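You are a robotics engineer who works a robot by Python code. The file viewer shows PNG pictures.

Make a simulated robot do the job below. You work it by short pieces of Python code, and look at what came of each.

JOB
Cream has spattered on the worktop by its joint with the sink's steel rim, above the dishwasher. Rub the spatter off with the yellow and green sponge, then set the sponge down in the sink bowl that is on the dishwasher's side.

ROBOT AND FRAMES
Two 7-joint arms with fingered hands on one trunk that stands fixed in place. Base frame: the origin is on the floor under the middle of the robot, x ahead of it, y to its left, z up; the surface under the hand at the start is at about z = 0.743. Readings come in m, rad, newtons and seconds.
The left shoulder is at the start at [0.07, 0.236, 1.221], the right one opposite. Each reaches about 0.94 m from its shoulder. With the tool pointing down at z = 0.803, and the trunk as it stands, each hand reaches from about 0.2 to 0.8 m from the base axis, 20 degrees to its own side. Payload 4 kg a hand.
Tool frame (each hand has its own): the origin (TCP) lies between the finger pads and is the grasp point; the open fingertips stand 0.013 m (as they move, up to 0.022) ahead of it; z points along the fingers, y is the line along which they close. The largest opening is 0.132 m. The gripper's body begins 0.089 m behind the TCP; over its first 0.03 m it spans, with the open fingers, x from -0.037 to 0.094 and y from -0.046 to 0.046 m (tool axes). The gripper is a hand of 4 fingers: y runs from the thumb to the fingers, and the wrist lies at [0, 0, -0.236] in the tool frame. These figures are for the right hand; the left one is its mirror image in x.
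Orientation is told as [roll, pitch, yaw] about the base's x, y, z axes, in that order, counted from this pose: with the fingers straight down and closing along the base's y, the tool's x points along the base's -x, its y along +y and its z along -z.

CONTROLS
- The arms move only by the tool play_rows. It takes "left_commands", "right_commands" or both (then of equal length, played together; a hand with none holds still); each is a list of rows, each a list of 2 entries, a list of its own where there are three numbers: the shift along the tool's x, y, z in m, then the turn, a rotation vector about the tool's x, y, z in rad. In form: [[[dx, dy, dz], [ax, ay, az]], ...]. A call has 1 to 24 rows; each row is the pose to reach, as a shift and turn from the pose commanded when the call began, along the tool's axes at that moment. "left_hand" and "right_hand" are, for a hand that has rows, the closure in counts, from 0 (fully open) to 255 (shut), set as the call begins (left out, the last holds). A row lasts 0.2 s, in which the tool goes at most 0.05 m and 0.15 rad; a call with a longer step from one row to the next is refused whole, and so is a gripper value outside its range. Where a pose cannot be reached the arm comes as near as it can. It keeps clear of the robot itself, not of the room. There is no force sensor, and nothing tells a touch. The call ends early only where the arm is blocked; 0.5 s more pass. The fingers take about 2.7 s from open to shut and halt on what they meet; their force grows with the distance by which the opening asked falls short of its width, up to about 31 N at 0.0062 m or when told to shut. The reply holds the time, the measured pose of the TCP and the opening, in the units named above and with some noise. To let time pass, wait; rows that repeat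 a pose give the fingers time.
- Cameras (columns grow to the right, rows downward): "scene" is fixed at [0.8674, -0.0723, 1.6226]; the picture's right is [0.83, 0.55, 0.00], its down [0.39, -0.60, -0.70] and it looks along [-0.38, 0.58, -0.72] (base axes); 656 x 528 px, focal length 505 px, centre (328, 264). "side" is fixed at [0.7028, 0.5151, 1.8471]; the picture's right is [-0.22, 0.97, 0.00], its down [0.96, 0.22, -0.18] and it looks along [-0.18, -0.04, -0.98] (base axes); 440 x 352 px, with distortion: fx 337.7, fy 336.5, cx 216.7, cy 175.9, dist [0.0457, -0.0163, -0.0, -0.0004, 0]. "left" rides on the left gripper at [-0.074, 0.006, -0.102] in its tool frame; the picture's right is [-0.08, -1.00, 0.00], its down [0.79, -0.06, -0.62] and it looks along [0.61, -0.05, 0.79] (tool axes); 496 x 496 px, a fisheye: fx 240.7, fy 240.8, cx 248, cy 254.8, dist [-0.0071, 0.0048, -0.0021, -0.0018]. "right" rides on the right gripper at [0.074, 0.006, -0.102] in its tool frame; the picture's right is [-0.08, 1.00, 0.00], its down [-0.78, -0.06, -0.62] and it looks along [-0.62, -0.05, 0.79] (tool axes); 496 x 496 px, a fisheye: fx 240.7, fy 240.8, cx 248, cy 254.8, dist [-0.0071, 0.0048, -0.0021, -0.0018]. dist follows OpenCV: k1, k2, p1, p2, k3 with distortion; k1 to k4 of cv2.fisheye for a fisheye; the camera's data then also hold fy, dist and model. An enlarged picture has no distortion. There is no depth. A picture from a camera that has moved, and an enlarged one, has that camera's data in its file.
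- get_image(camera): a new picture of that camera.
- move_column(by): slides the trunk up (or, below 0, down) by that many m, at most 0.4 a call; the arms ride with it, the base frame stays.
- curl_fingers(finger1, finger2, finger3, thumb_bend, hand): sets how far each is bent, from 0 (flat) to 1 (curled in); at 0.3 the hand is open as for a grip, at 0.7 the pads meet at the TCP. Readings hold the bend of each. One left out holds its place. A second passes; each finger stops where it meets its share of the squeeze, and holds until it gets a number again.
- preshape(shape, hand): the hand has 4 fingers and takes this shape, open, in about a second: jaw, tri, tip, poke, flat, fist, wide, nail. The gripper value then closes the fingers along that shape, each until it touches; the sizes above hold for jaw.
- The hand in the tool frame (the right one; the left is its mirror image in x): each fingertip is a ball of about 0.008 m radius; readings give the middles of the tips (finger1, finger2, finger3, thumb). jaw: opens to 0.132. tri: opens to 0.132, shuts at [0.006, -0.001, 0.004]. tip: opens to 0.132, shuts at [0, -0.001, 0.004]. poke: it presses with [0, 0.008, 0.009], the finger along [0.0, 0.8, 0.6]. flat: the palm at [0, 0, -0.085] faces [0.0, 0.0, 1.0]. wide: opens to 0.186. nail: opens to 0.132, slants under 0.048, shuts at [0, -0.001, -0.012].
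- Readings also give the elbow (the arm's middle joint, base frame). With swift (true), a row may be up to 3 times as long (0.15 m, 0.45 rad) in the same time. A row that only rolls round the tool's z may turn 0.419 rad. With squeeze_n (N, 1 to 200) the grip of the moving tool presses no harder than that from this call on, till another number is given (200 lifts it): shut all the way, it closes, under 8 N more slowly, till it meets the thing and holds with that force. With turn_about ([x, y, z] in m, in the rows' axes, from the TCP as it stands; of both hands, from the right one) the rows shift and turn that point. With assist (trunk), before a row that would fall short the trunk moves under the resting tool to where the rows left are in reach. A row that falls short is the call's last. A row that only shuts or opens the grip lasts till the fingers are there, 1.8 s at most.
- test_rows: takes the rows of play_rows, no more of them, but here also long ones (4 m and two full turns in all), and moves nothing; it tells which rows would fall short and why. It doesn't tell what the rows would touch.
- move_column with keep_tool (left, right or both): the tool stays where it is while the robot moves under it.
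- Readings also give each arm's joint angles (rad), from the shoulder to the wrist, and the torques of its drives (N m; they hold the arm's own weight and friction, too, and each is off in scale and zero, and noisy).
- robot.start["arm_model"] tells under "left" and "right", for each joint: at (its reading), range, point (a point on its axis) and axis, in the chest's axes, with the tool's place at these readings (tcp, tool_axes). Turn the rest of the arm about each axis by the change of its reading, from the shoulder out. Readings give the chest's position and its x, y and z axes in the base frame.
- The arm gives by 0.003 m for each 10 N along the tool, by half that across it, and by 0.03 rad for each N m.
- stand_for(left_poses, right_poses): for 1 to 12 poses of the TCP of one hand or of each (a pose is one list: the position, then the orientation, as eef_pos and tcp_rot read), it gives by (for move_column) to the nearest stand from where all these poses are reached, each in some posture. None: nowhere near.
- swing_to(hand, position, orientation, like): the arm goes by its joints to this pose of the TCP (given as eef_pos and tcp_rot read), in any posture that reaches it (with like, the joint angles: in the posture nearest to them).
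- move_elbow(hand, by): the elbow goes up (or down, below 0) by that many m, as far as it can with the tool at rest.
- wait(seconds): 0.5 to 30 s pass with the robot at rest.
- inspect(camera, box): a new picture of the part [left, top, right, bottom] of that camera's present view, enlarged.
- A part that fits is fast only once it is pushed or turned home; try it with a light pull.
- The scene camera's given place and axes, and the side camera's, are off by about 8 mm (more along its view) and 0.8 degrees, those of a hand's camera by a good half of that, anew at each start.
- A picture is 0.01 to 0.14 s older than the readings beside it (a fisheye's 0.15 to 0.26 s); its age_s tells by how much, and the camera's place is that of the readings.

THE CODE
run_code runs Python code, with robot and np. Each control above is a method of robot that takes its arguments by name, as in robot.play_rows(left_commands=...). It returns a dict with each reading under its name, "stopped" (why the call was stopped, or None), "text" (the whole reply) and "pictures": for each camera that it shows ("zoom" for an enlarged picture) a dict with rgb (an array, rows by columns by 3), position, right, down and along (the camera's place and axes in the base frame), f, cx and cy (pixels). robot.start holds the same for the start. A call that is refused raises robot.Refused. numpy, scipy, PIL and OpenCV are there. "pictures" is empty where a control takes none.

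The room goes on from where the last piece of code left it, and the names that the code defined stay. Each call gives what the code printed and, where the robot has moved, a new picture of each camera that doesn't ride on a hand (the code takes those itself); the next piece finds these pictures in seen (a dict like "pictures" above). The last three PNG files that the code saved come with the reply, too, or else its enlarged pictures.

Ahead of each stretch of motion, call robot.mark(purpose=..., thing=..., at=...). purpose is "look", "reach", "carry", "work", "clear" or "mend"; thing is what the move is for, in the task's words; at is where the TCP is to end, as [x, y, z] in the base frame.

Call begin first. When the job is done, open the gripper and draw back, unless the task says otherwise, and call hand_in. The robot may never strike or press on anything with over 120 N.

Request:
begin()

```text
The code runs in /workdir/runs/start0.
time: 0.0
left_eef_pos: [0.3585, 0.4302, 1.1661]
left_tcp_rot: [-0.002, 0.002, 0.0]
left_gripper_width: 0.1319
left_shape: jaw
left_bend: [0.3, 0.3, 0.3, 0.3]
left_fingertips: [[-0.0229, 0.0745, 0.0039], [-0.0004, 0.0739, 0.006], [0.0227, 0.0741, 0.0053], [0.0001, -0.0765, 0.0037]]
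left_joint angles: [0.157, 2.328, 0.148, 2.073, -1.426, 0.801, -2.58]
left_joint torques: [7.12, 11.53, 6.78, -5.35, 0.01, 0.0, 0.09]
left_elbow: [0.0627, 0.4864, 1.4661]
right_eef_pos: [0.5554, 0.0762, 1.0888]
right_tcp_rot: [-0.001, 0.0, -0.002]
right_gripper_width: 0.1317
right_shape: jaw
right_bend: [0.3, 0.3, 0.3, 0.3]
right_fingertips: [[0.0238, 0.0741, 0.0055], [-0.0007, 0.075, 0.0048], [-0.0228, 0.0739, 0.0054], [0.0008, -0.075, 0.0044]]
right_joint angles: [2.157, -0.159, -1.957, 1.122, -1.41, 0.724, 1.225]
right_joint torques: [19.16, 6.15, 4.34, -6.43, 0.08, -0.06, 0.06]
right_elbow: [0.3582, -0.1527, 1.3984]
trunk travel left (down, up): [-0.7, 0.24]
chest position: [0.0031, 0.003, 1.2205]
chest axes: [[1.0, 0.0, -0.0029], [0.0, 1.0, -0.002], [0.0029, 0.002, 1.0]]
at 0 s; pictures: scene, side
```

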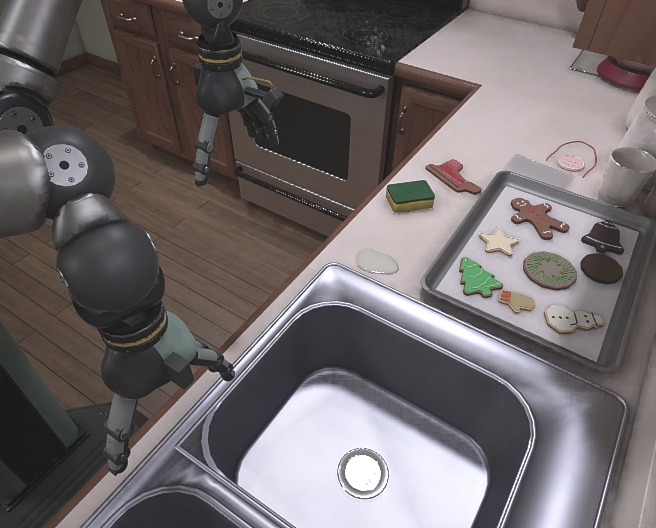

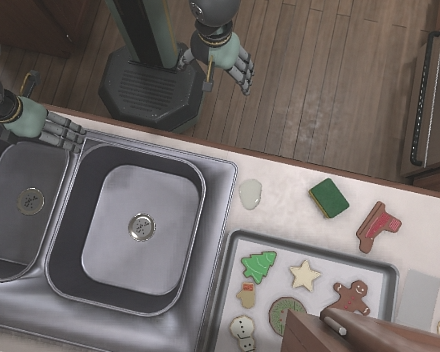

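```python
print(robot.start.keys())
for k,v in robot.start['pictures'].items():
    print(k,{a:(b if a!='rgb' else b.shape) for a,b in v.items()})
print(robot.start['arm_model'])
from PIL import Image
z1=robot.inspect(camera='scene',box=[320,150,490,300])
z2=robot.inspect(camera='side',box=[220,150,400,270])
for z in (z1,z2):
    print({a:(b if a!='rgb' else b.shape) for a,b in z['pictures']['zoom'].items()})
```

```text
dict_keys(['stopped', 'text', 'time', 'left_eef_pos', 'left_tcp_rot', 'left_gripper_width', 'left_shape', 'left_bend', 'left_fingertips', 'left_joint angles', 'left_joint torques', 'left_elbow', 'right_eef_pos', 'right_tcp_rot', 'right_gripper_width', 'right_shape', 'right_bend', 'right_fingertips', 'right_joint angles', 'right_joint torques', 'right_elbow', 'trunk travel left (down, up)', 'chest position', 'chest axes', 'pictures', 'arm_model'])
scene {'position': array([ 0.8674, -0.0723,  1.6226]), 'right': array([0.8344, 0.5511, 0.    ]), 'down': array([ 0.3949, -0.5979, -0.6976]), 'along': array([-0.3844,  0.5821, -0.7165]), 'f': 505.4, 'cx': 328.0, 'cy': 264.0, 'age_s': 0.066, 'rgb': (528, 656, 3)}
right {'position': array([0.4818, 0.0796, 1.1892]), 'right': array([ 7.75e-02,  9.97e-01, -9.00e-04]), 'down': array([ 0.7849, -0.0604,  0.6167]), 'along': array([ 0.6147, -0.0486, -0.7872]), 'f': 240.7, 'cx': 248.0, 'cy': 254.8, 'fy': 240.8, 'dist': array([-0.0071,  0.0048, -0.0021, -0.0018]), 'model': 'fisheye', 'age_s': 0.226, 'rgb': (496, 496, 3)}
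left {'position': array([0.4314, 0.4369, 1.2691]), 'right': array([ 7.640e-02, -9.971e-01,  8.000e-04]), 'down': array([-0.7838, -0.0596,  0.6182]), 'along': array([-0.6163, -0.0478, -0.7861]), 'f': 240.7, 'cx': 248.0, 'cy': 254.8, 'fy': 240.8, 'dist': array([-0.0071,  0.0048, -0.0021, -0.0018]), 'model': 'fisheye', 'age_s': 0.233, 'rgb': (496, 496, 3)}
side {'position': array([0.7028, 0.5151, 1.8471]), 'right': array([-0.2245,  0.9745,  0.    ]), 'down': array([ 0.9583,  0.2208, -0.1815]), 'along': array([-0.1768, -0.0407, -0.9834]), 'f': 337.7, 'cx': 216.7, 'cy': 175.9, 'fy': 336.5, 'dist': array([ 0.0457, -0.0163, -0.    , -0.0004,  0.    ]), 'model': 'radial', 'age_s': 0.085, 'rgb': (352, 440, 3)}
{'left': {'at': [0.15691, 2.3274, 0.14765, 2.07415, -1.42593, 0.80111, -2.58012], 'range': [[-1.15192, 2.96706], [-0.40143, 2.56563], [-2.56563, 2.56563], [0.03491, 2.51327], [-1.46608, 1.46608], [-2.00713, 2.00713], [-3.00197, 3.00197]], 'point': [[0.0665, 0.1598, 0.0008], [0.0665, 0.2331, 0.0009], [0.0551, 0.3087, 0.0717], [0.0587, 0.482, 0.2451], [0.3205, 0.3774, 0.2404], [0.3507, 0.4253, 0.1861], [0.351, 0.4255, 0.1311]], 'axis': [[0.0, -1.0, -0.002], [0.9873, -0.0003, 0.159], [0.1092, -0.7258, -0.6792], [0.2596, 0.6804, -0.6853], [-0.3672, -0.5868, -0.7217], [-0.8464, 0.5326, -0.0024], [-0.0047, -0.003, 1.0]], 'slides': [False, False, False, False, False, False, False], 'tcp': [0.3519, 0.426, -0.0502], 'tool_axes': [[-1.0, 0.0002, -0.0047], [0.0002, 1.0, 0.003], [0.0047, 0.003, -1.0]]}, 'right': {'at': [2.15705, -0.159, -1.95704, 1.12225, -1.4097, 0.72396, 1.22522], 'range': [[-1.15192, 2.96706], [-0.40143, 2.56563], [-2.56563, 2.56563], [0.03491, 2.51327], [-1.46608, 1.46608], [-2.00713, 2.00713], [-3.00197, 3.00197]], 'point': [[0.0665, -0.1647, 0.0001], [0.0665, -0.2379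, 0.0], [0.1521, -0.2215, 0.0572], [0.3544, -0.1546, 0.1783], [0.4983, 0.0876, 0.1667], [0.5474, 0.0702, 0.1081], [0.5477, 0.0703, 0.0531]], 'axis': [[0.0, -1.0, -0.002], [0.5556, 0.0016, -0.8315], [0.821, 0.1572, 0.5489], [-0.5642, 0.3705, 0.7378], [0.7019, -0.2553, 0.6649], [0.3387, 0.9409, 0.0038], [0.0046, 0.0024, -1.0]], 'slides': [False, False, False, False, False, False, False], 'tcp': [0.5485, 0.0707, -0.1282], 'tool_axes': [[-1.0, 0.0, -0.0046], [0.0, 1.0, 0.0024], [0.0046, 0.0024, -1.0]]}}
{'position': array([ 0.8674, -0.0723,  1.6226]), 'right': array([0.8344, 0.5511, 0.    ]), 'down': array([ 0.3949, -0.5979, -0.6976]), 'along': array([-0.3844,  0.5821, -0.7165]), 'f': 1779.0, 'cx': 57.0, 'cy': 401.3, 'age_s': 0.066, 'rgb': (528, 656, 3)}
{'position': array([0.7028, 0.5151, 1.8471]), 'right': array([-0.2245,  0.9745,  0.    ]), 'down': array([ 0.9583,  0.2208, -0.1815]), 'along': array([-0.1768, -0.0407, -0.9834]), 'f': 834.9, 'cx': -8.2, 'cy': 91.0, 'age_s': 0.085, 'rgb': (351, 440, 3)}
at 0 s; pictures: 002_zoom.png, 003_zoom.png
```

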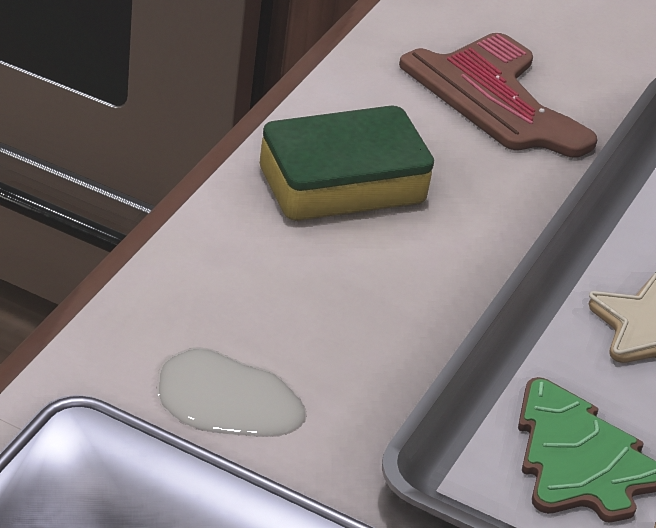

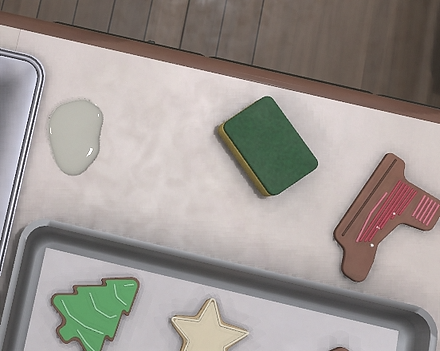

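```python
import cv2
from scipy.spatial.transform import Rotation as Rot
def ray(c,u,v):
    m=c.get('model')
    fx=c['f'];fy=c.get('fy',fx)
    K=np.array([[fx,0,c['cx']],[0,fy,c['cy']],[0,0,1.]])
    p=np.array([[[u,v]]],float)
    if m=='fisheye': n=cv2.fisheye.undistortPoints(p,K,np.array(c['dist'],float))[0,0]
    elif m=='radial': n=cv2.undistortPoints(p,K,np.array(c['dist'],float))[0,0]
    else: n=np.array([(u-c['cx'])/fx,(v-c['cy'])/fy])
    d=n[0]*np.array(c['right'])+n[1]*np.array(c['down'])+np.array(c['along'])
    return np.array(c['position'],float),d/np.linalg.norm(d)
def onz(c,u,v,z):
    o,d=ray(c,u,v); return o+d*(z-o[2])/d[2]
def tri(*obs):
    A=np.zeros((3,3));b=np.zeros(3);rs=[]
    for c,u,v in obs:
        o,d=ray(c,u,v);M=np.eye(3)-np.outer(d,d);A+=M;b+=M@o;rs.append((o,M))
    p=np.linalg.solve(A,b)
    return p,[round(float(np.linalg.norm(M@(p-o))),4) for o,M in rs]
def proj(c,P):
    P=np.atleast_2d(P)-np.array(c['position'])
    X=np.stack([P@np.array(c['right']),P@np.array(c['down']),P@np.array(c['along'])],1)
    fx=c['f'];fy=c.get('fy',fx)
    K=np.array([[fx,0,c['cx']],[0,fy,c['cy']],[0,0,1.]])
    m=c.get('model')
    if m=='fisheye': return cv2.fisheye.projectPoints(X[None],np.zeros(3),np.zeros(3),K,np.array(c['dist'],float))[0][0]
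    return cv2.projectPoints(X,np.zeros(3),np.zeros(3),K,np.array(c['dist'],float) if m=='radial' else None)[0][:,0]
np.set_printoptions(precision=4,suppress=True)
A=z1['pictures']['zoom'];B=z2['pictures']['zoom']
pairs={'sp1':((264,123),(271,95)),'sp2':((400,105),(320,165)),'sp3':((435,165),(272,197)),'sp4':((294,190),(222,126)),
'spat':((230,393),(75,136)),'star tip':((591,293),(211,299)),'tree top':((530,379),(142,279)),'rimcorner':((72,398),(38,62)),'clip':((402,60),(389,153))}
for k,(a,b) in pairs.items(): print(k,*tri((A,*a),(B,*b)))
S=robot.start['pictures']['scene'];D=robot.start['pictures']['side']
print('drain',tri((S,363,472),(D,142,226)))
Image.fromarray(robot.start['pictures']['left']['rgb']).resize((992,992),Image.LANCZOS).save('l.png')
Image.fromarray(robot.start['pictures']['right']['rgb']).resize((992,992),Image.LANCZOS).save('r.png')
Image.fromarray(D['rgb']).resize((1320,1056),Image.LANCZOS).save('d.png')
```

```text
sp1 [0.4669 0.7838 0.9201] [0.0032, 0.0032]
sp2 [0.5326 0.8496 0.9208] [0.0034, 0.0034]
sp3 [0.5794 0.8031 0.922 ] [0.0036, 0.0036]
sp4 [0.5139 0.7369 0.9173] [0.0028, 0.0028]
spat [0.5588 0.5798 0.8948] [0.0027, 0.0027]
star tip [0.7026 0.7612 0.9068] [0.0031, 0.0031]
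tree top [0.6983 0.6856 0.8949] [0.0033, 0.0033]
rimcorner [0.4869 0.5203 0.9018] [0.0006, 0.0006]
clip [0.4966 0.9348 0.8929] [0.0029, 0.0029]
drain (array([0.7193, 0.2657, 0.7162]), [0.0001, 0.0001])
at 0 s; pictures: l.png, r.png, d.png
```

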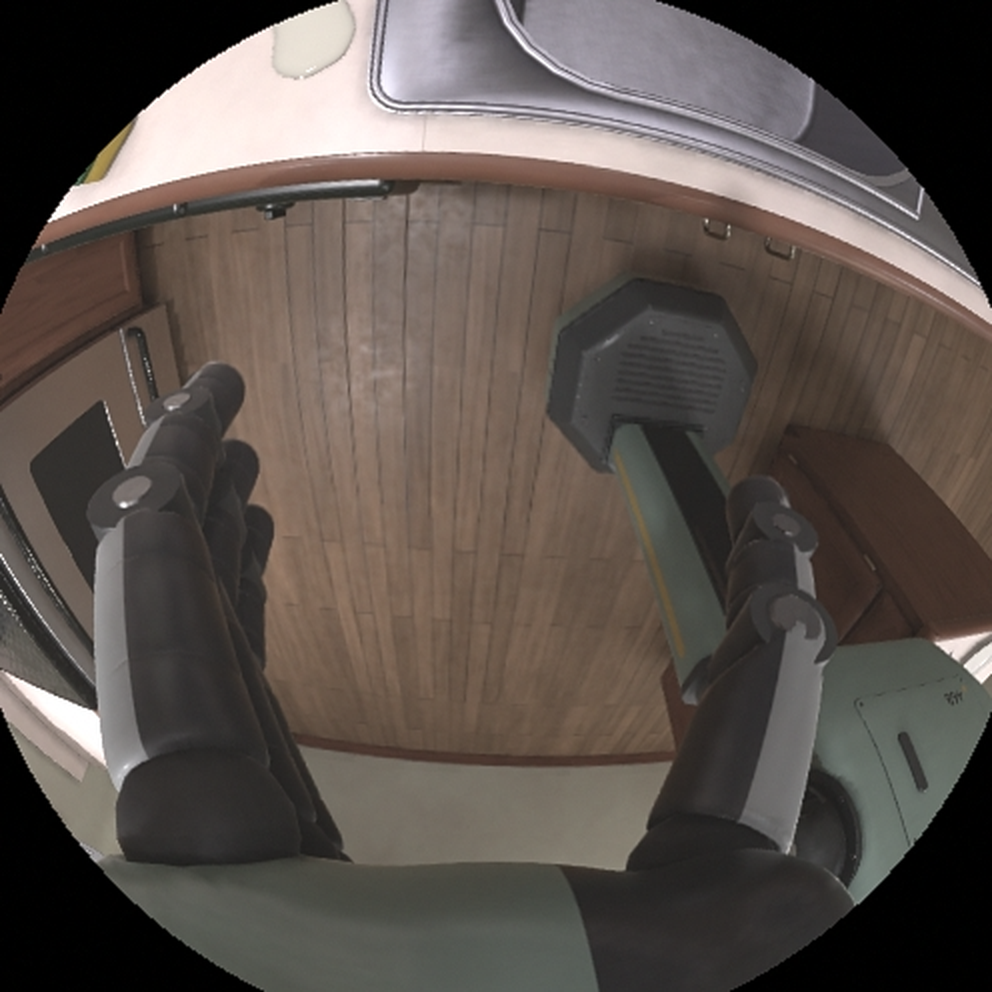

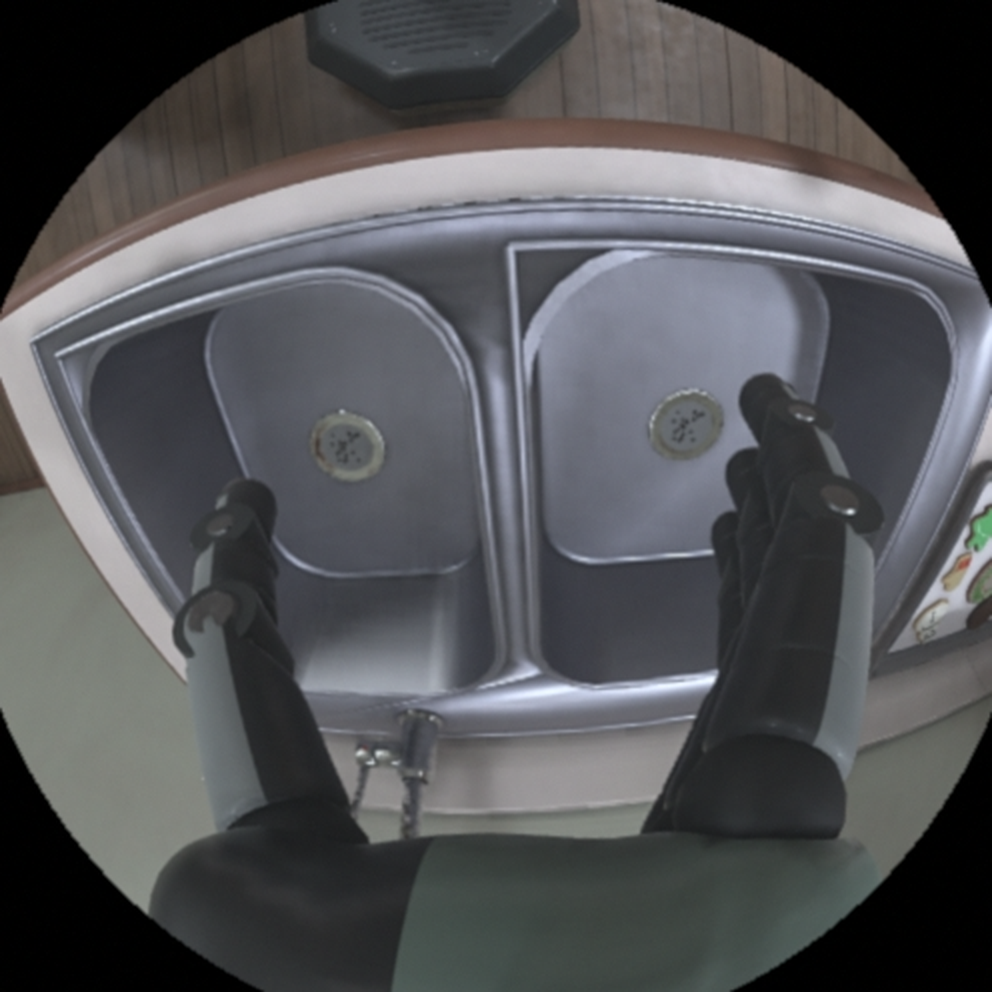

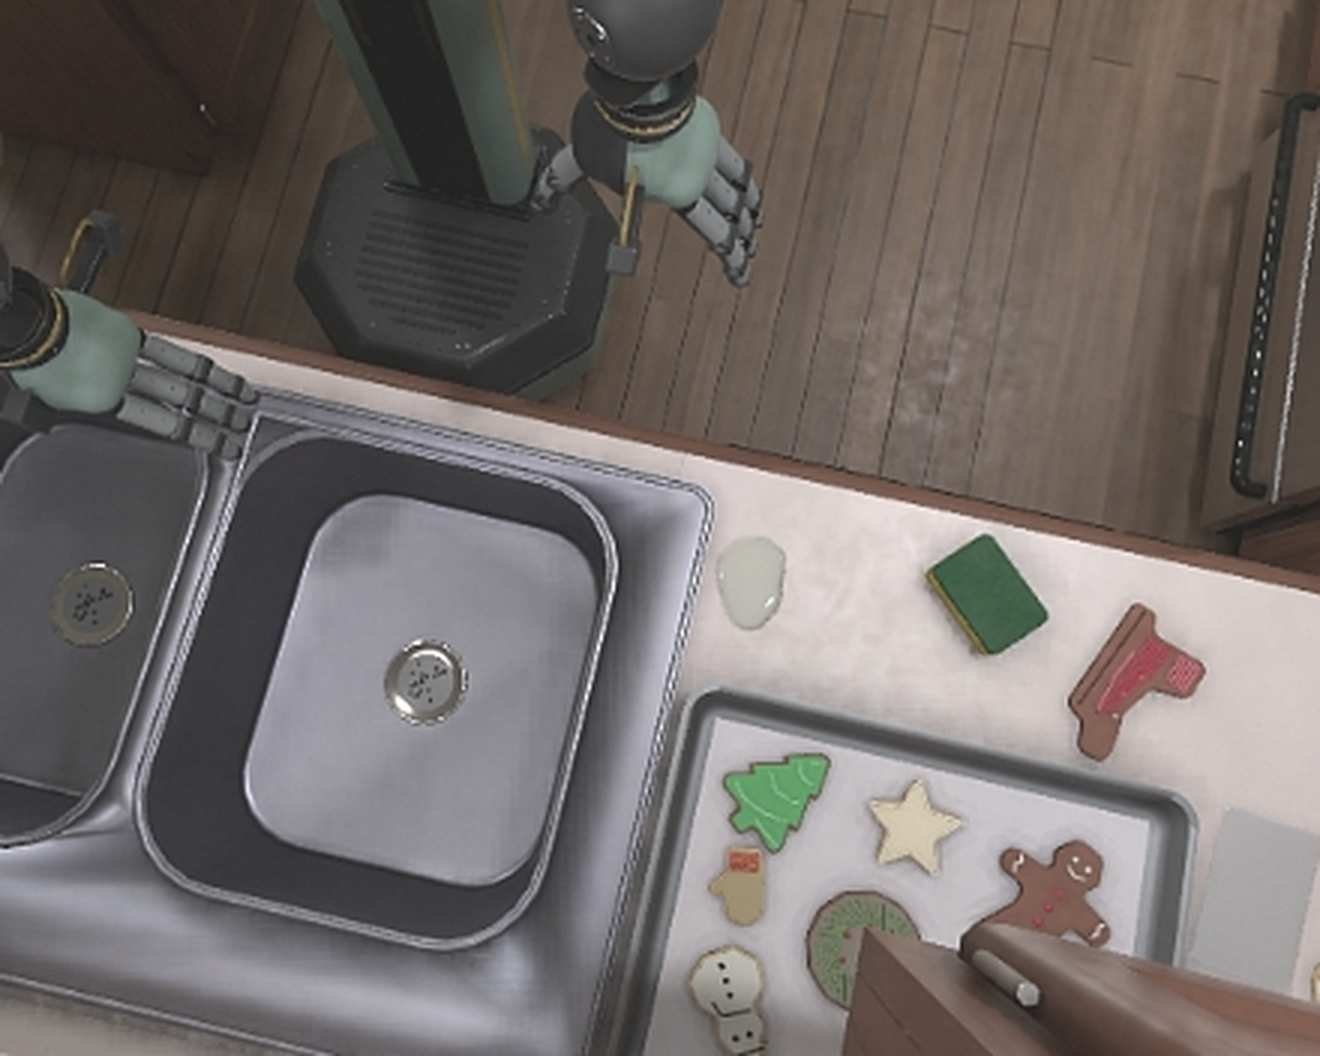

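```python
def Rtool(rpy): return Rot.from_euler('xyz',rpy).as_matrix()@np.diag([-1.,1,-1])
st=robot.start
tipsW={h:np.array(st[h+'_eef_pos'])+np.array(st[h+'_fingertips'])@Rtool(st[h+'_tcp_rot']).T for h in('left','right')}
print(tipsW)
from PIL import ImageDraw
def zoom(cam,box):
    return robot.inspect(camera=cam,box=box)['pictures']['zoom']
def mark(c,P,name=None,scale=1,col=(255,0,0)):
    im=Image.fromarray(c['rgb']).resize((int(c['rgb'].shape[1]*scale),int(c['rgb'].shape[0]*scale)),Image.LANCZOS);d=ImageDraw.Draw(im)
    uv=proj(c,P)
    for u,v in uv:
        u=(u+.5)*scale-.5;v=(v+.5)*scale-.5
        d.ellipse([u-2,v-2,u+2,v+2],outline=col)
    if name: im.save(name)
    return uv
Z1=zoom('scene',[170,80,310,195]);Z2=zoom('scene',[90,345,255,480]);Z3=zoom('side',[160,20,280,116])
print(mark(Z1,tipsW['left'],'a.png'),mark(Z2,tipsW['right'],'b.png'),mark(Z3,tipsW['left'],'c.png',scale=2))
```

```text
{'left': array([[0.3814, 0.5047, 1.162 ],
       [0.3589, 0.5041, 1.16  ],
       [0.3358, 0.5043, 1.1607],
       [0.3584, 0.3537, 1.1626]]), 'right': array([[0.5317, 0.1503, 1.0832],
       [0.5562, 0.1512, 1.0839],
       [0.5783, 0.15  , 1.0833],
       [0.5544, 0.0012, 1.0845]])}
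[[493.7606 258.0865]
 [445.0426 245.6494]
 [396.7748 225.4603]
 [161.9676 440.3345]] [[453.9805  22.108 ]
 [511.8661  54.1205]
 [562.1028  90.2762]
 [141.333  432.1193]] [[313.0255 254.6627]
 [319.6835 221.3186]
 [328.2031 185.6229]
 [ 73.6474 165.7896]]
at 0 s; pictures: a.png, b.png, c.png
```

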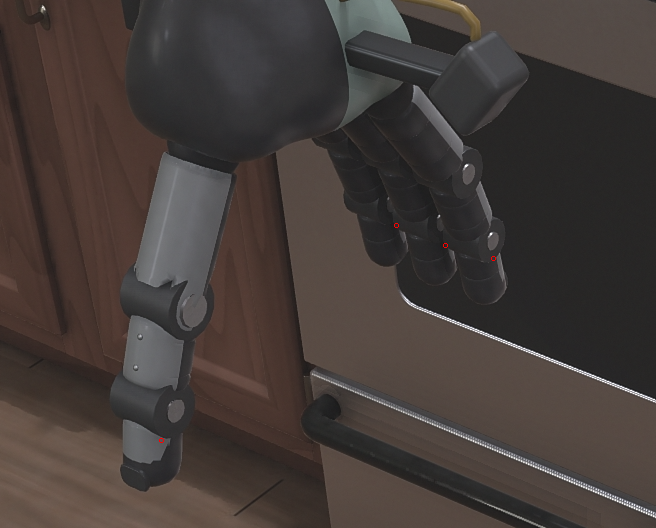

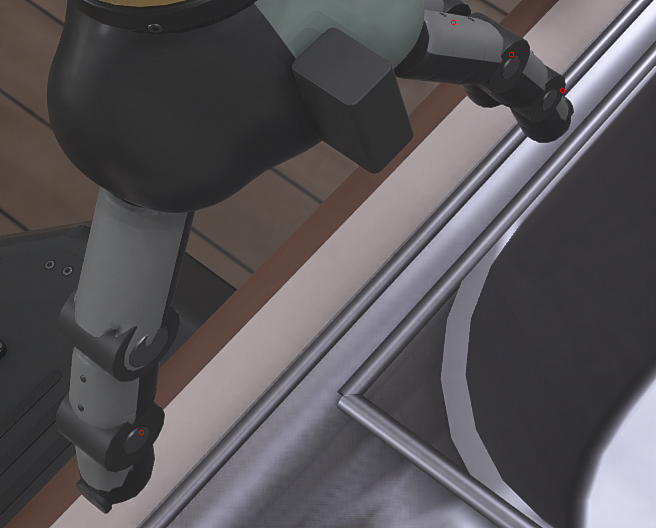

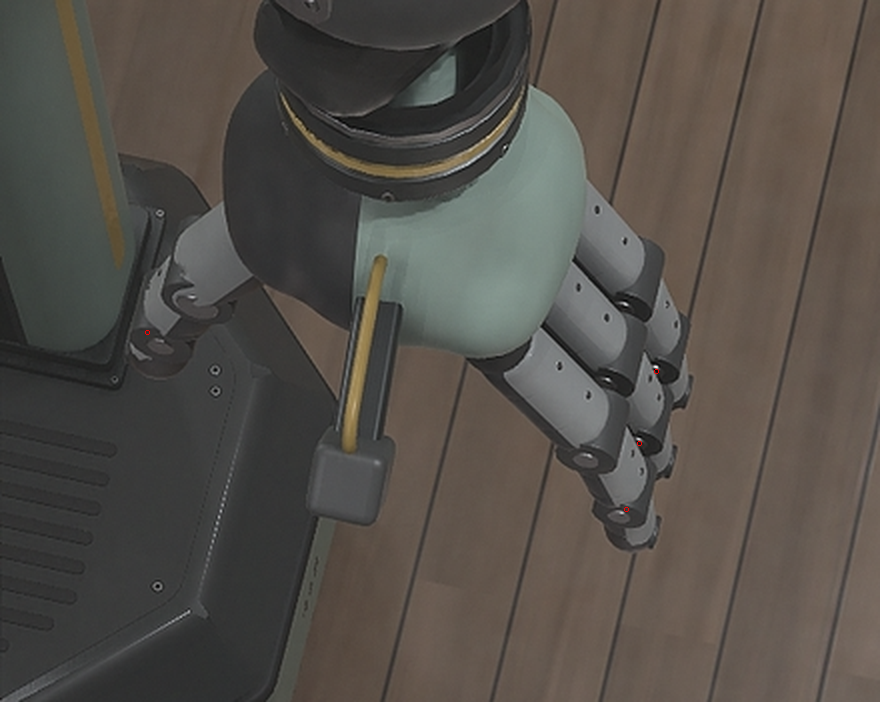

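```python
L1=zoom('left',[120,0,240,100]);R1=zoom('right',[230,100,390,260]);D1=zoom('side',[70,125,250,269])
Image.fromarray(L1['rgb']).resize((992,992),Image.LANCZOS).save('a.png')
Image.fromarray(R1['rgb']).resize((992,992),Image.LANCZOS).save('b.png')
Image.fromarray(D1['rgb']).resize((D1['rgb'].shape[1]*3,D1['rgb'].shape[0]*3),Image.LANCZOS).save('c.png')
for c in (L1,R1,D1):print({a:(b if a!='rgb' else b.shape) for a,b in c.items()})
```

```text
{'position': array([0.4314, 0.4369, 1.2691]), 'right': array([ 0.0764, -0.9971,  0.0008]), 'down': array([-0.7838, -0.0596,  0.6182]), 'along': array([-0.6163, -0.0478, -0.7861]), 'f': 235.6, 'cx': 505.0, 'cy': 505.0, 'age_s': 0.233, 'rgb': (496, 496, 3)}
{'position': array([0.4818, 0.0796, 1.1892]), 'right': array([ 0.0775,  0.997 , -0.0009]), 'down': array([ 0.7849, -0.0604,  0.6167]), 'along': array([ 0.6147, -0.0486, -0.7872]), 'f': 545.9, 'cx': 50.2, 'cy': 482.5, 'age_s': 0.226, 'rgb': (496, 496, 3)}
{'position': array([0.7028, 0.5151, 1.8471]), 'right': array([-0.2245,  0.9745,  0.    ]), 'down': array([ 0.9583,  0.2208, -0.1815]), 'along': array([-0.1768, -0.0407, -0.9834]), 'f': 821.8, 'cx': 356.4, 'cy': 124.1, 'age_s': 0.085, 'rgb': (351, 440, 3)}
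at 0 s; pictures: a.png, b.png, c.png
```

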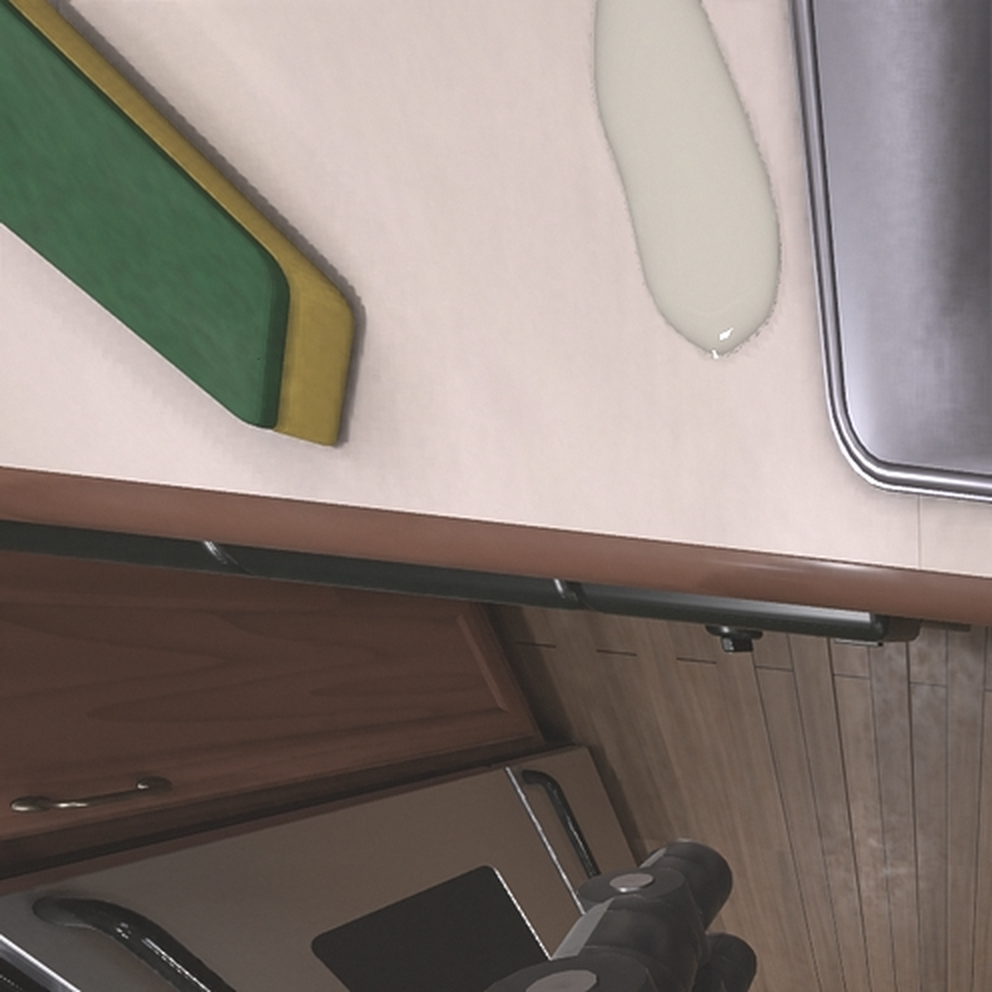

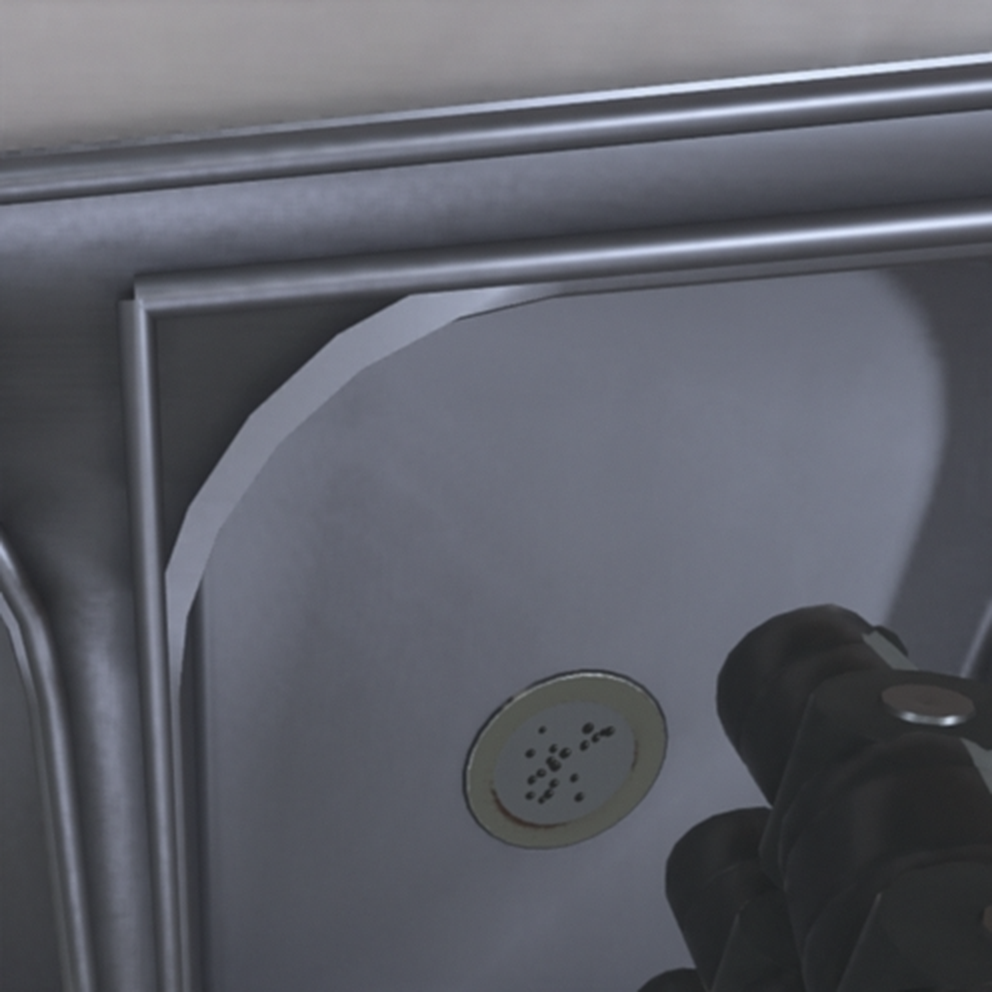

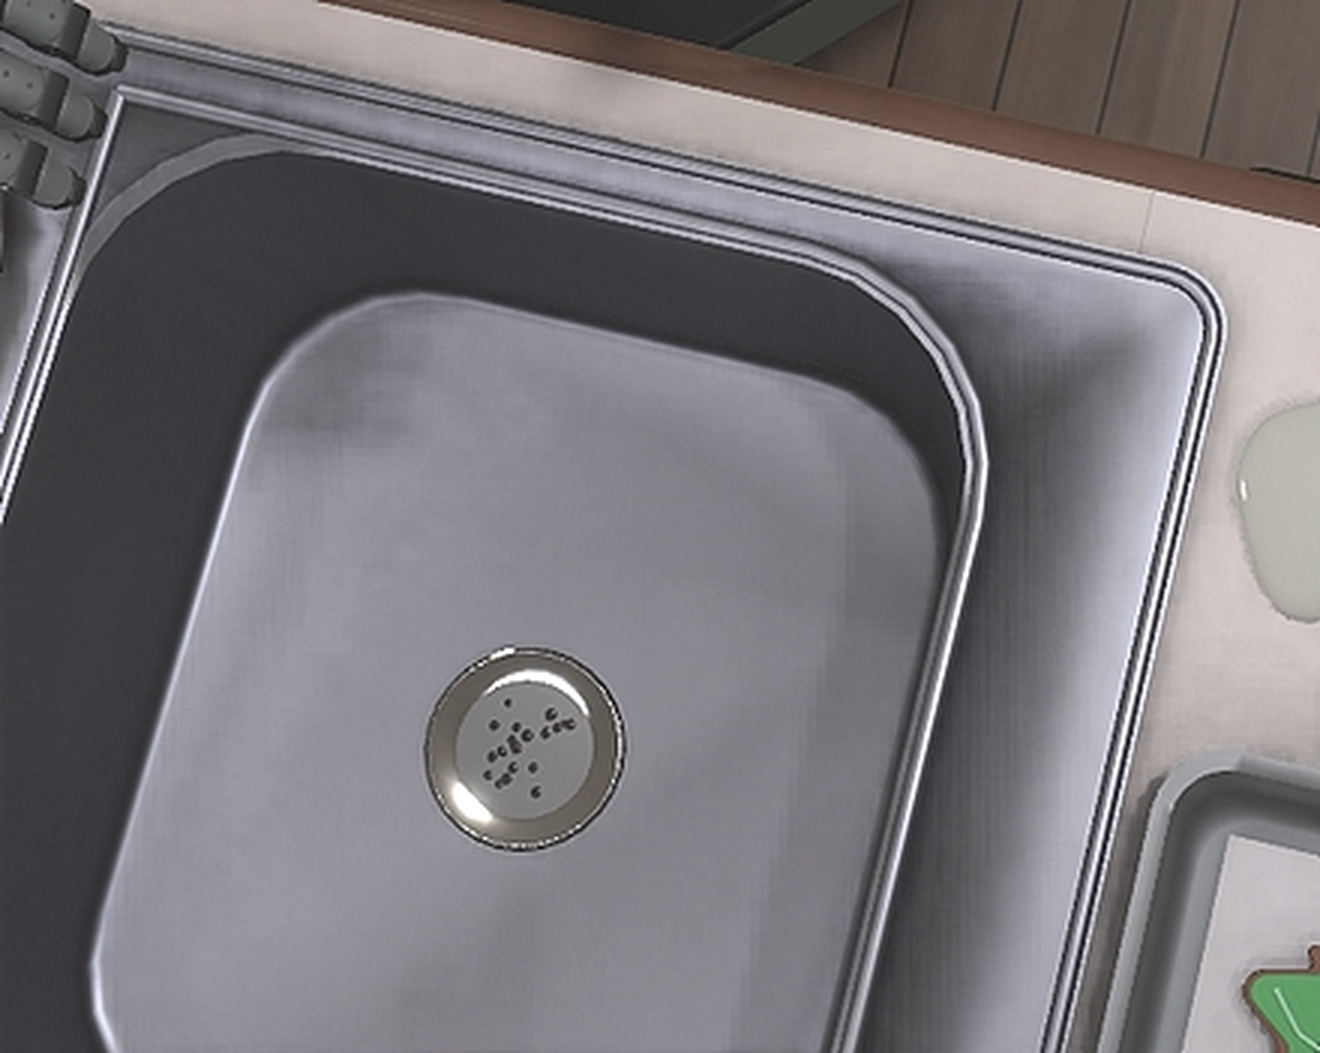

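```python
from scipy.optimize import least_squares
cams=['scene','side','left','right']
def corr(c,x):
    Rm=np.stack([c['right'],c['down'],c['along']],1).astype(float)
    U,_,Vt=np.linalg.svd(Rm);Rm=U@Vt
    R2=Rm@Rot.from_rotvec(x[3:]).as_matrix()
    d=dict(c);d['position']=np.array(c['position'])+Rm@x[:3];d['right'],d['down'],d['along']=R2.T
    return d
Lp=st['pictures']['left'];Rp=st['pictures']['right']
OBS=[]
def ob(cam,c,u,v,name,s=1,sig=1.5): OBS.append((cam,c,(u+.5)/s-.5,(v+.5)/s-.5,name,sig/s))
known={}
for h in('left','right'):
    for i in range(4): known[h+str(i)]=tipsW[h][i]
for n,uv in {'left0':(484,283),'left1':(433,266),'left2':(385,247),'left3':(155,465)}.items(): ob('scene',Z1,*uv,n,sig=4)
ob('scene',Z2,546,119,'right2',sig=5);ob('scene',Z2,126,478,'right3',sig=5)
for n,uv in {'left0':(632,527),'left1':(651,456),'left2':(668,386),'left3':(163,355)}.items(): ob('side',Z3,*uv,n,s=2,sig=5)
ob('left',Lp,216,390,'left0',s=2,sig=5);ob('left',Lp,757,503,'left3',s=2,sig=5)
ob('right',Rp,768,402,'right0',s=2,sig=5);ob('right',Rp,247,506,'right3',s=2,sig=5)
ob('side',D1,103,54,'right0',s=3,sig=5);ob('side',D1,82,119,'right1',s=3,sig=5);ob('side',D1,62,186,'right2',s=3,sig=5)
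for k in ('sp1','sp2','sp3','sp4','star tip','tree top','clip'):
    a,b=pairs[k];ob('scene',A,*a,k,sig=2.5);ob('side',B,*b,k,sig=1.5)
ob('left',L1,275,270,'sp4',s=2,sig=8);ob('left',L1,252,424,'sp1',s=2,sig=8)
ob('scene',Z2,345,399,'corner',sig=2);ob('right',R1,139,299,'corner',s=2,sig=3);ob('side',D1,122,95,'corner',s=3,sig=3)
ob('scene',S,363,473,'drain',sig=.7);ob('right',R1,566,760,'drain',s=2,sig=3);ob('side',D1,525,749,'drain',s=3,sig=2)
ob('left',L1,920,567,'seam',s=2,sig=2);ob('side',D1,1152,193,'seam',s=3,sig=2)
ob('left',L1,858,460,'rimc',s=2,sig=5);ob('side',D1,1201,288,'rimc',s=3,sig=5);ob('scene',A,72,402,'rimc',sig=4)
def BA():
    names=sorted({o[4] for o in OBS}-set(known))
    P0=[tri(*[(o[1],o[2],o[3]) for o in OBS if o[4]==n])[0] for n in names]
    def res(x):
        r=[]
        for i,cn in enumerate(cams):
            k=1 if i<2 else .55
            r+=list(x[6*i:6*i+3]/(np.array([.005,.005,.008])*k))+list(x[6*i+3:6*i+6]/(np.radians(.55)*k))
        P=dict(zip(names,x[24:].reshape(-1,3)));P.update(known)
        for cn,c,u,v,n,s in OBS:
            i=cams.index(cn)
            r+=list((proj(corr(c,x[6*i:6*i+6]),P[n])[0]-[u,v])/s)
        return np.array(r)
    sol=least_squares(res,np.r_[np.zeros(24),np.ravel(P0)],x_scale=.005,loss='soft_l1',f_scale=2)
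    cov=np.linalg.inv(sol.jac.T@sol.jac);sd=np.sqrt(np.diag(cov))
    X={cn:sol.x[6*i:6*i+6] for i,cn in enumerate(cams)}
    for cn in cams: print(cn,X[cn])
    P=dict(zip(names,sol.x[24:].reshape(-1,3)))
    for j,n in enumerate(names): print(n,P[n],sd[24+3*j:27+3*j])
    r=res(sol.x)[24:].reshape(-1,2)
    print([(o[0],o[4],np.round(e,1).tolist()) for o,e in zip(OBS,r) if np.abs(e).max()>1.5])
    return X,P
X,P=BA()
```

```text
scene [-0.0041 -0.0036  0.0065  0.0084  0.0095 -0.0049]
side [ 0.001  -0.0007 -0.0038  0.003  -0.0046 -0.0041]
left [ 0.0002 -0.0007  0.0051 -0.0006  0.0026 -0.0029]
right [ 0.0017 -0.0014 -0.0008  0.0027 -0.0022 -0.0018]
clip [0.5017 0.9199 0.922 ] [0.0023 0.0043 0.005 ]
corner [0.5108 0.0858 0.9247] [0.0011 0.001  0.0025]
drain [0.7221 0.2683 0.7483] [0.0016 0.0013 0.0033]
rimc [0.491  0.515  0.9229] [0.0016 0.0019 0.0037]
seam [0.4556 0.4872 0.9168] [0.0013 0.0011 0.0049]
sp1 [0.473  0.7733 0.9466] [0.0017 0.003  0.0035]
sp2 [0.5362 0.8382 0.9471] [0.002  0.0035 0.0043]
sp3 [0.5817 0.7934 0.9472] [0.0018 0.0031 0.004 ]
sp4 [0.5183 0.7283 0.9432] [0.0015 0.0026 0.0032]
star tip [0.7018 0.7531 0.9317] [0.0018 0.0028 0.0039]
tree top [0.6977 0.6793 0.9194] [0.0017 0.0025 0.0037]
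[('scene', 'left3', [-1.6, -0.2]), ('scene', 'right3', [-1.6, -1.1]), ('side', 'left3', [-0.4, -1.8]), ('scene', 'rimc', [-1.8, -0.1])]
at 0 s; pictures: none, as the robot has not moved
```

```python
def C(cam,c): return corr(c,X[cam])
def ortho(c,z,x0,x1,y0,y1,res=.0005,name=None,grid=.02):
    # picture: up = +x, left = +y
    xs=np.arange(x1,x0,-res);ys=np.arange(y1,y0,-res)
    XX,YY=np.meshgrid(xs,ys,indexing='ij')
    uv=proj(c,np.stack([XX.ravel(),YY.ravel(),np.full(XX.size,z)],1)).reshape(*XX.shape,2).astype(np.float32)
    im=cv2.remap(c['rgb'],uv[...,0],uv[...,1],cv2.INTER_CUBIC)
    raw=im.copy()
    if name:
        I=Image.fromarray(im);d=ImageDraw.Draw(I,'RGBA')
        for x in np.arange(np.ceil(x0/grid)*grid,x1,grid):
            v=(x1-x)/res;d.line([0,v,I.width,v],fill=(0,0,255,60));d.text((2,v),'%.2f'%x,fill=(255,0,0))
        for y in np.arange(np.ceil(y0/grid)*grid,y1,grid):
            u=(y1-y)/res;d.line([u,0,u,I.height],fill=(0,0,255,60));d.text((u,2),'%.2f'%y,fill=(255,0,0))
        I.save(name)
    return raw
ortho(C('scene',A),.915,.42,.72,.46,.96,name='a.png');ortho(C('side',B),.915,.42,.72,.46,.96,name='b.png');ortho(C('left',L1),.915,.42,.72,.46,.96,name='c.png');
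```

```text
at 0 s; pictures: a.png, b.png, c.png
```

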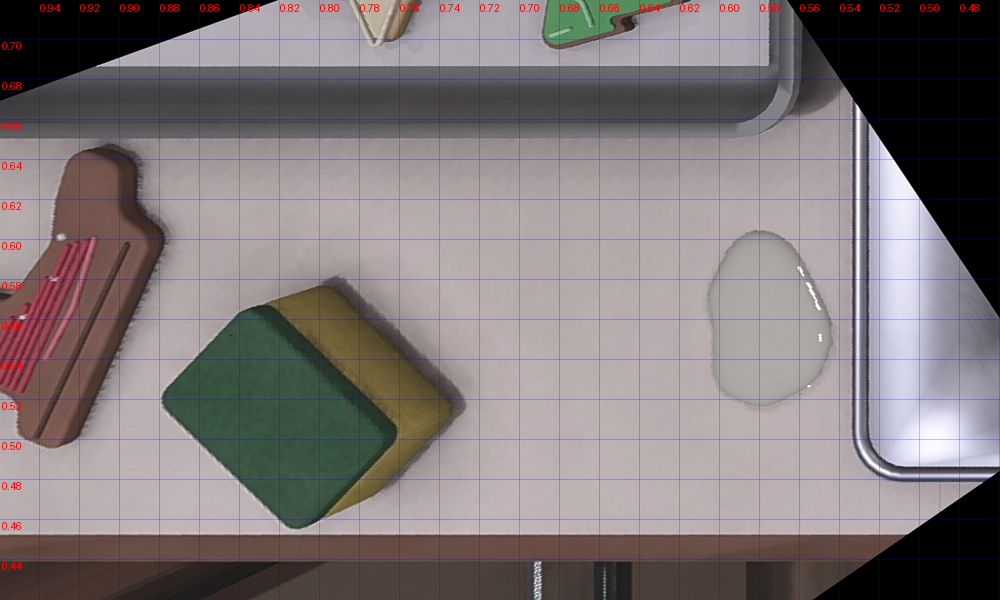

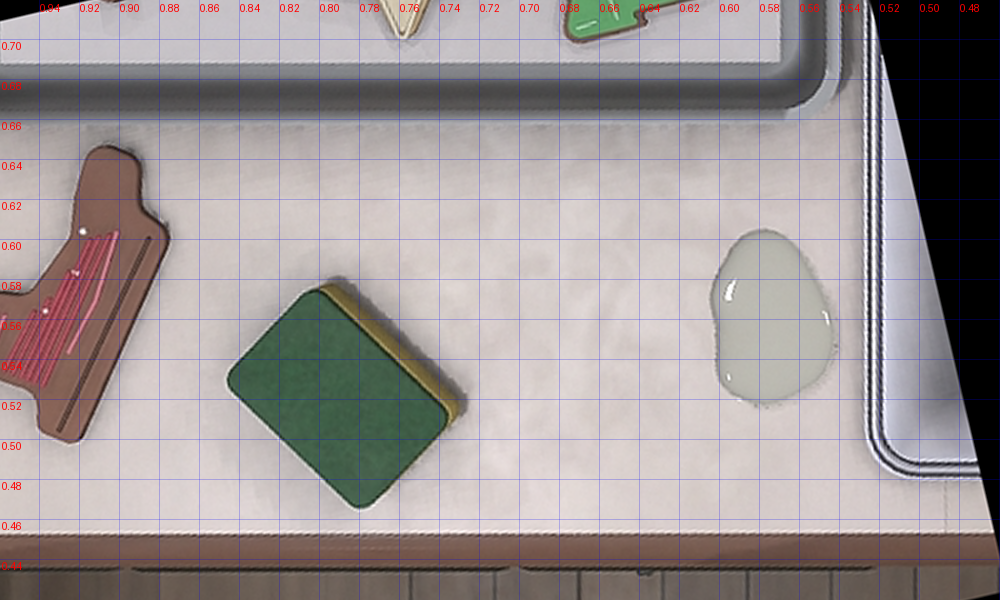

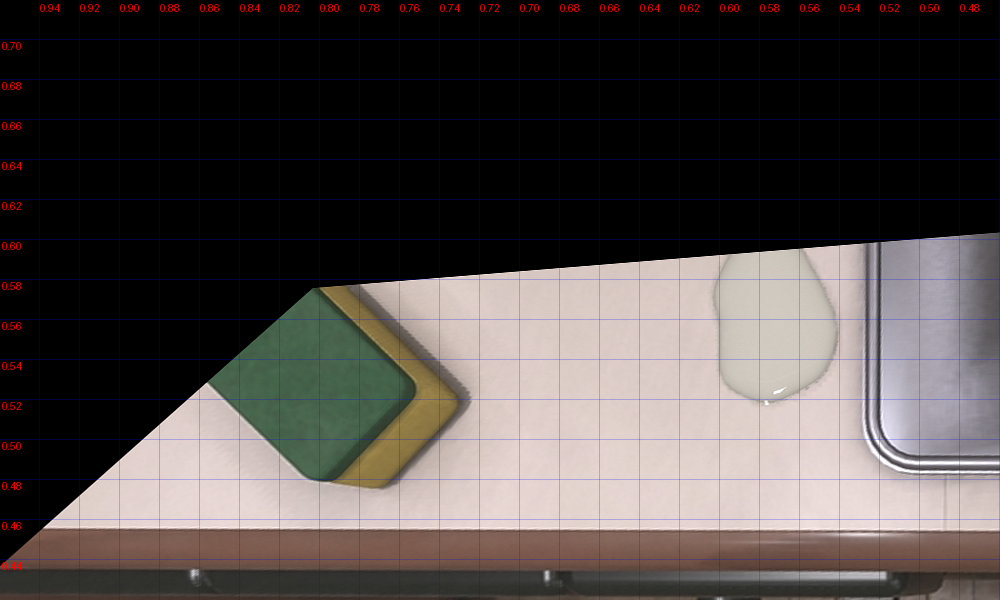

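```python
ZC=.918
def Rg(yaw,tilt=0,roll=0):
    # tilt>0: wrist leans back toward -x of the yawed frame
    return Rot.from_euler('z',yaw,degrees=True).as_matrix()@Rot.from_euler('y',-tilt,degrees=True).as_matrix()@Rot.from_euler('x',roll,degrees=True).as_matrix()@np.diag([-1.,1,-1])
def rpy(R): return Rot.from_matrix(R@np.diag([-1.,1,-1])).as_euler('xyz')
def rel(p0,R0,poses):
    return [[(R0.T@(np.array(p)-p0)).tolist(),Rot.from_matrix(R0.T@R).as_rotvec().tolist()] for p,R in poses]
cur_p=np.array(st['left_eef_pos']);cur_R=Rtool(st['left_tcp_rot'])
for t in (0,5,10,15,20,25):
    R=Rg(45.5,t)
    r=robot.test_rows(left_commands=rel(cur_p,cur_R,[([.51,.765,1.03],R),([.527,.783,.942],R)]))
    print(t,R[:,2],r['text'])
    print(robot.stand_for(left_poses=[[.527,.783,.942]+rpy(R).tolist()])['text'])
ortho(C('scene',A),.947,.44,.62,.69,.87,res=.00025,name='a.png',grid=.01);ortho(C('side',B),.947,.44,.62,.69,.87,res=.00025,name='b.png',grid=.01);
```

```text
0 [ 0.  0. -1.] left hand would fall short: row 2 (row 2: joint 1 at its end (1 is at the shoulder); short by 0.05 m and 0.0 rad; no clear posture reaches the last pose from here; it does with the tool turned by [0.192, -0.192, 0.0] rad about the base axes; with assist the robot looks for a place from which the rows are in reach)
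left fingertips at the last pose, as now bent (base frame): [[0.49, 0.851, 0.939], [0.473, 0.835, 0.939], [0.457, 0.818, 0.939], [0.58, 0.729, 0.94]]
by: None
5 [ 0.0611  0.0622 -0.9962] left hand would fall short: row 2 (row 2: joint 1 at its end (1 is at the shoulder); short by 0.004 m and 0.0 rad; another posture of the arm reaches the last pose; with assist the robot looks for a place from which the rows are in reach)
left fingertips at the last pose, as now bent (base frame): [[0.49, 0.851, 0.941], [0.474, 0.835, 0.939], [0.458, 0.818, 0.937], [0.581, 0.73, 0.94]]
by: None
10 [ 0.1217  0.1239 -0.9848] every row is in reach
left fingertips at the last pose, as now bent (base frame): [[0.49, 0.851, 0.943], [0.474, 0.835, 0.939], [0.458, 0.819, 0.935], [0.581, 0.73, 0.94]]
by: None
15 [ 0.1814  0.1846 -0.9659] every row is in reach
left fingertips at the last pose, as now bent (base frame): [[0.49, 0.851, 0.945], [0.474, 0.835, 0.939], [0.459, 0.82, 0.933], [0.581, 0.73, 0.94]]
by: 0.0
20 [ 0.2397  0.2439 -0.9397] every row is in reach
left fingertips at the last pose, as now bent (base frame): [[0.49, 0.851, 0.947], [0.475, 0.836, 0.94], [0.46, 0.82, 0.932], [0.581, 0.73, 0.94]]
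by: 0.0
25 [ 0.2962  0.3014 -0.9063] every row is in reach
left fingertips at the last pose, as now bent (base frame): [[0.49, 0.851, 0.949], [0.475, 0.836, 0.94], [0.46, 0.821, 0.93], [0.582, 0.731, 0.941]]
by: 0.0
at 0 s; pictures: scene, side, a.png, b.png
```

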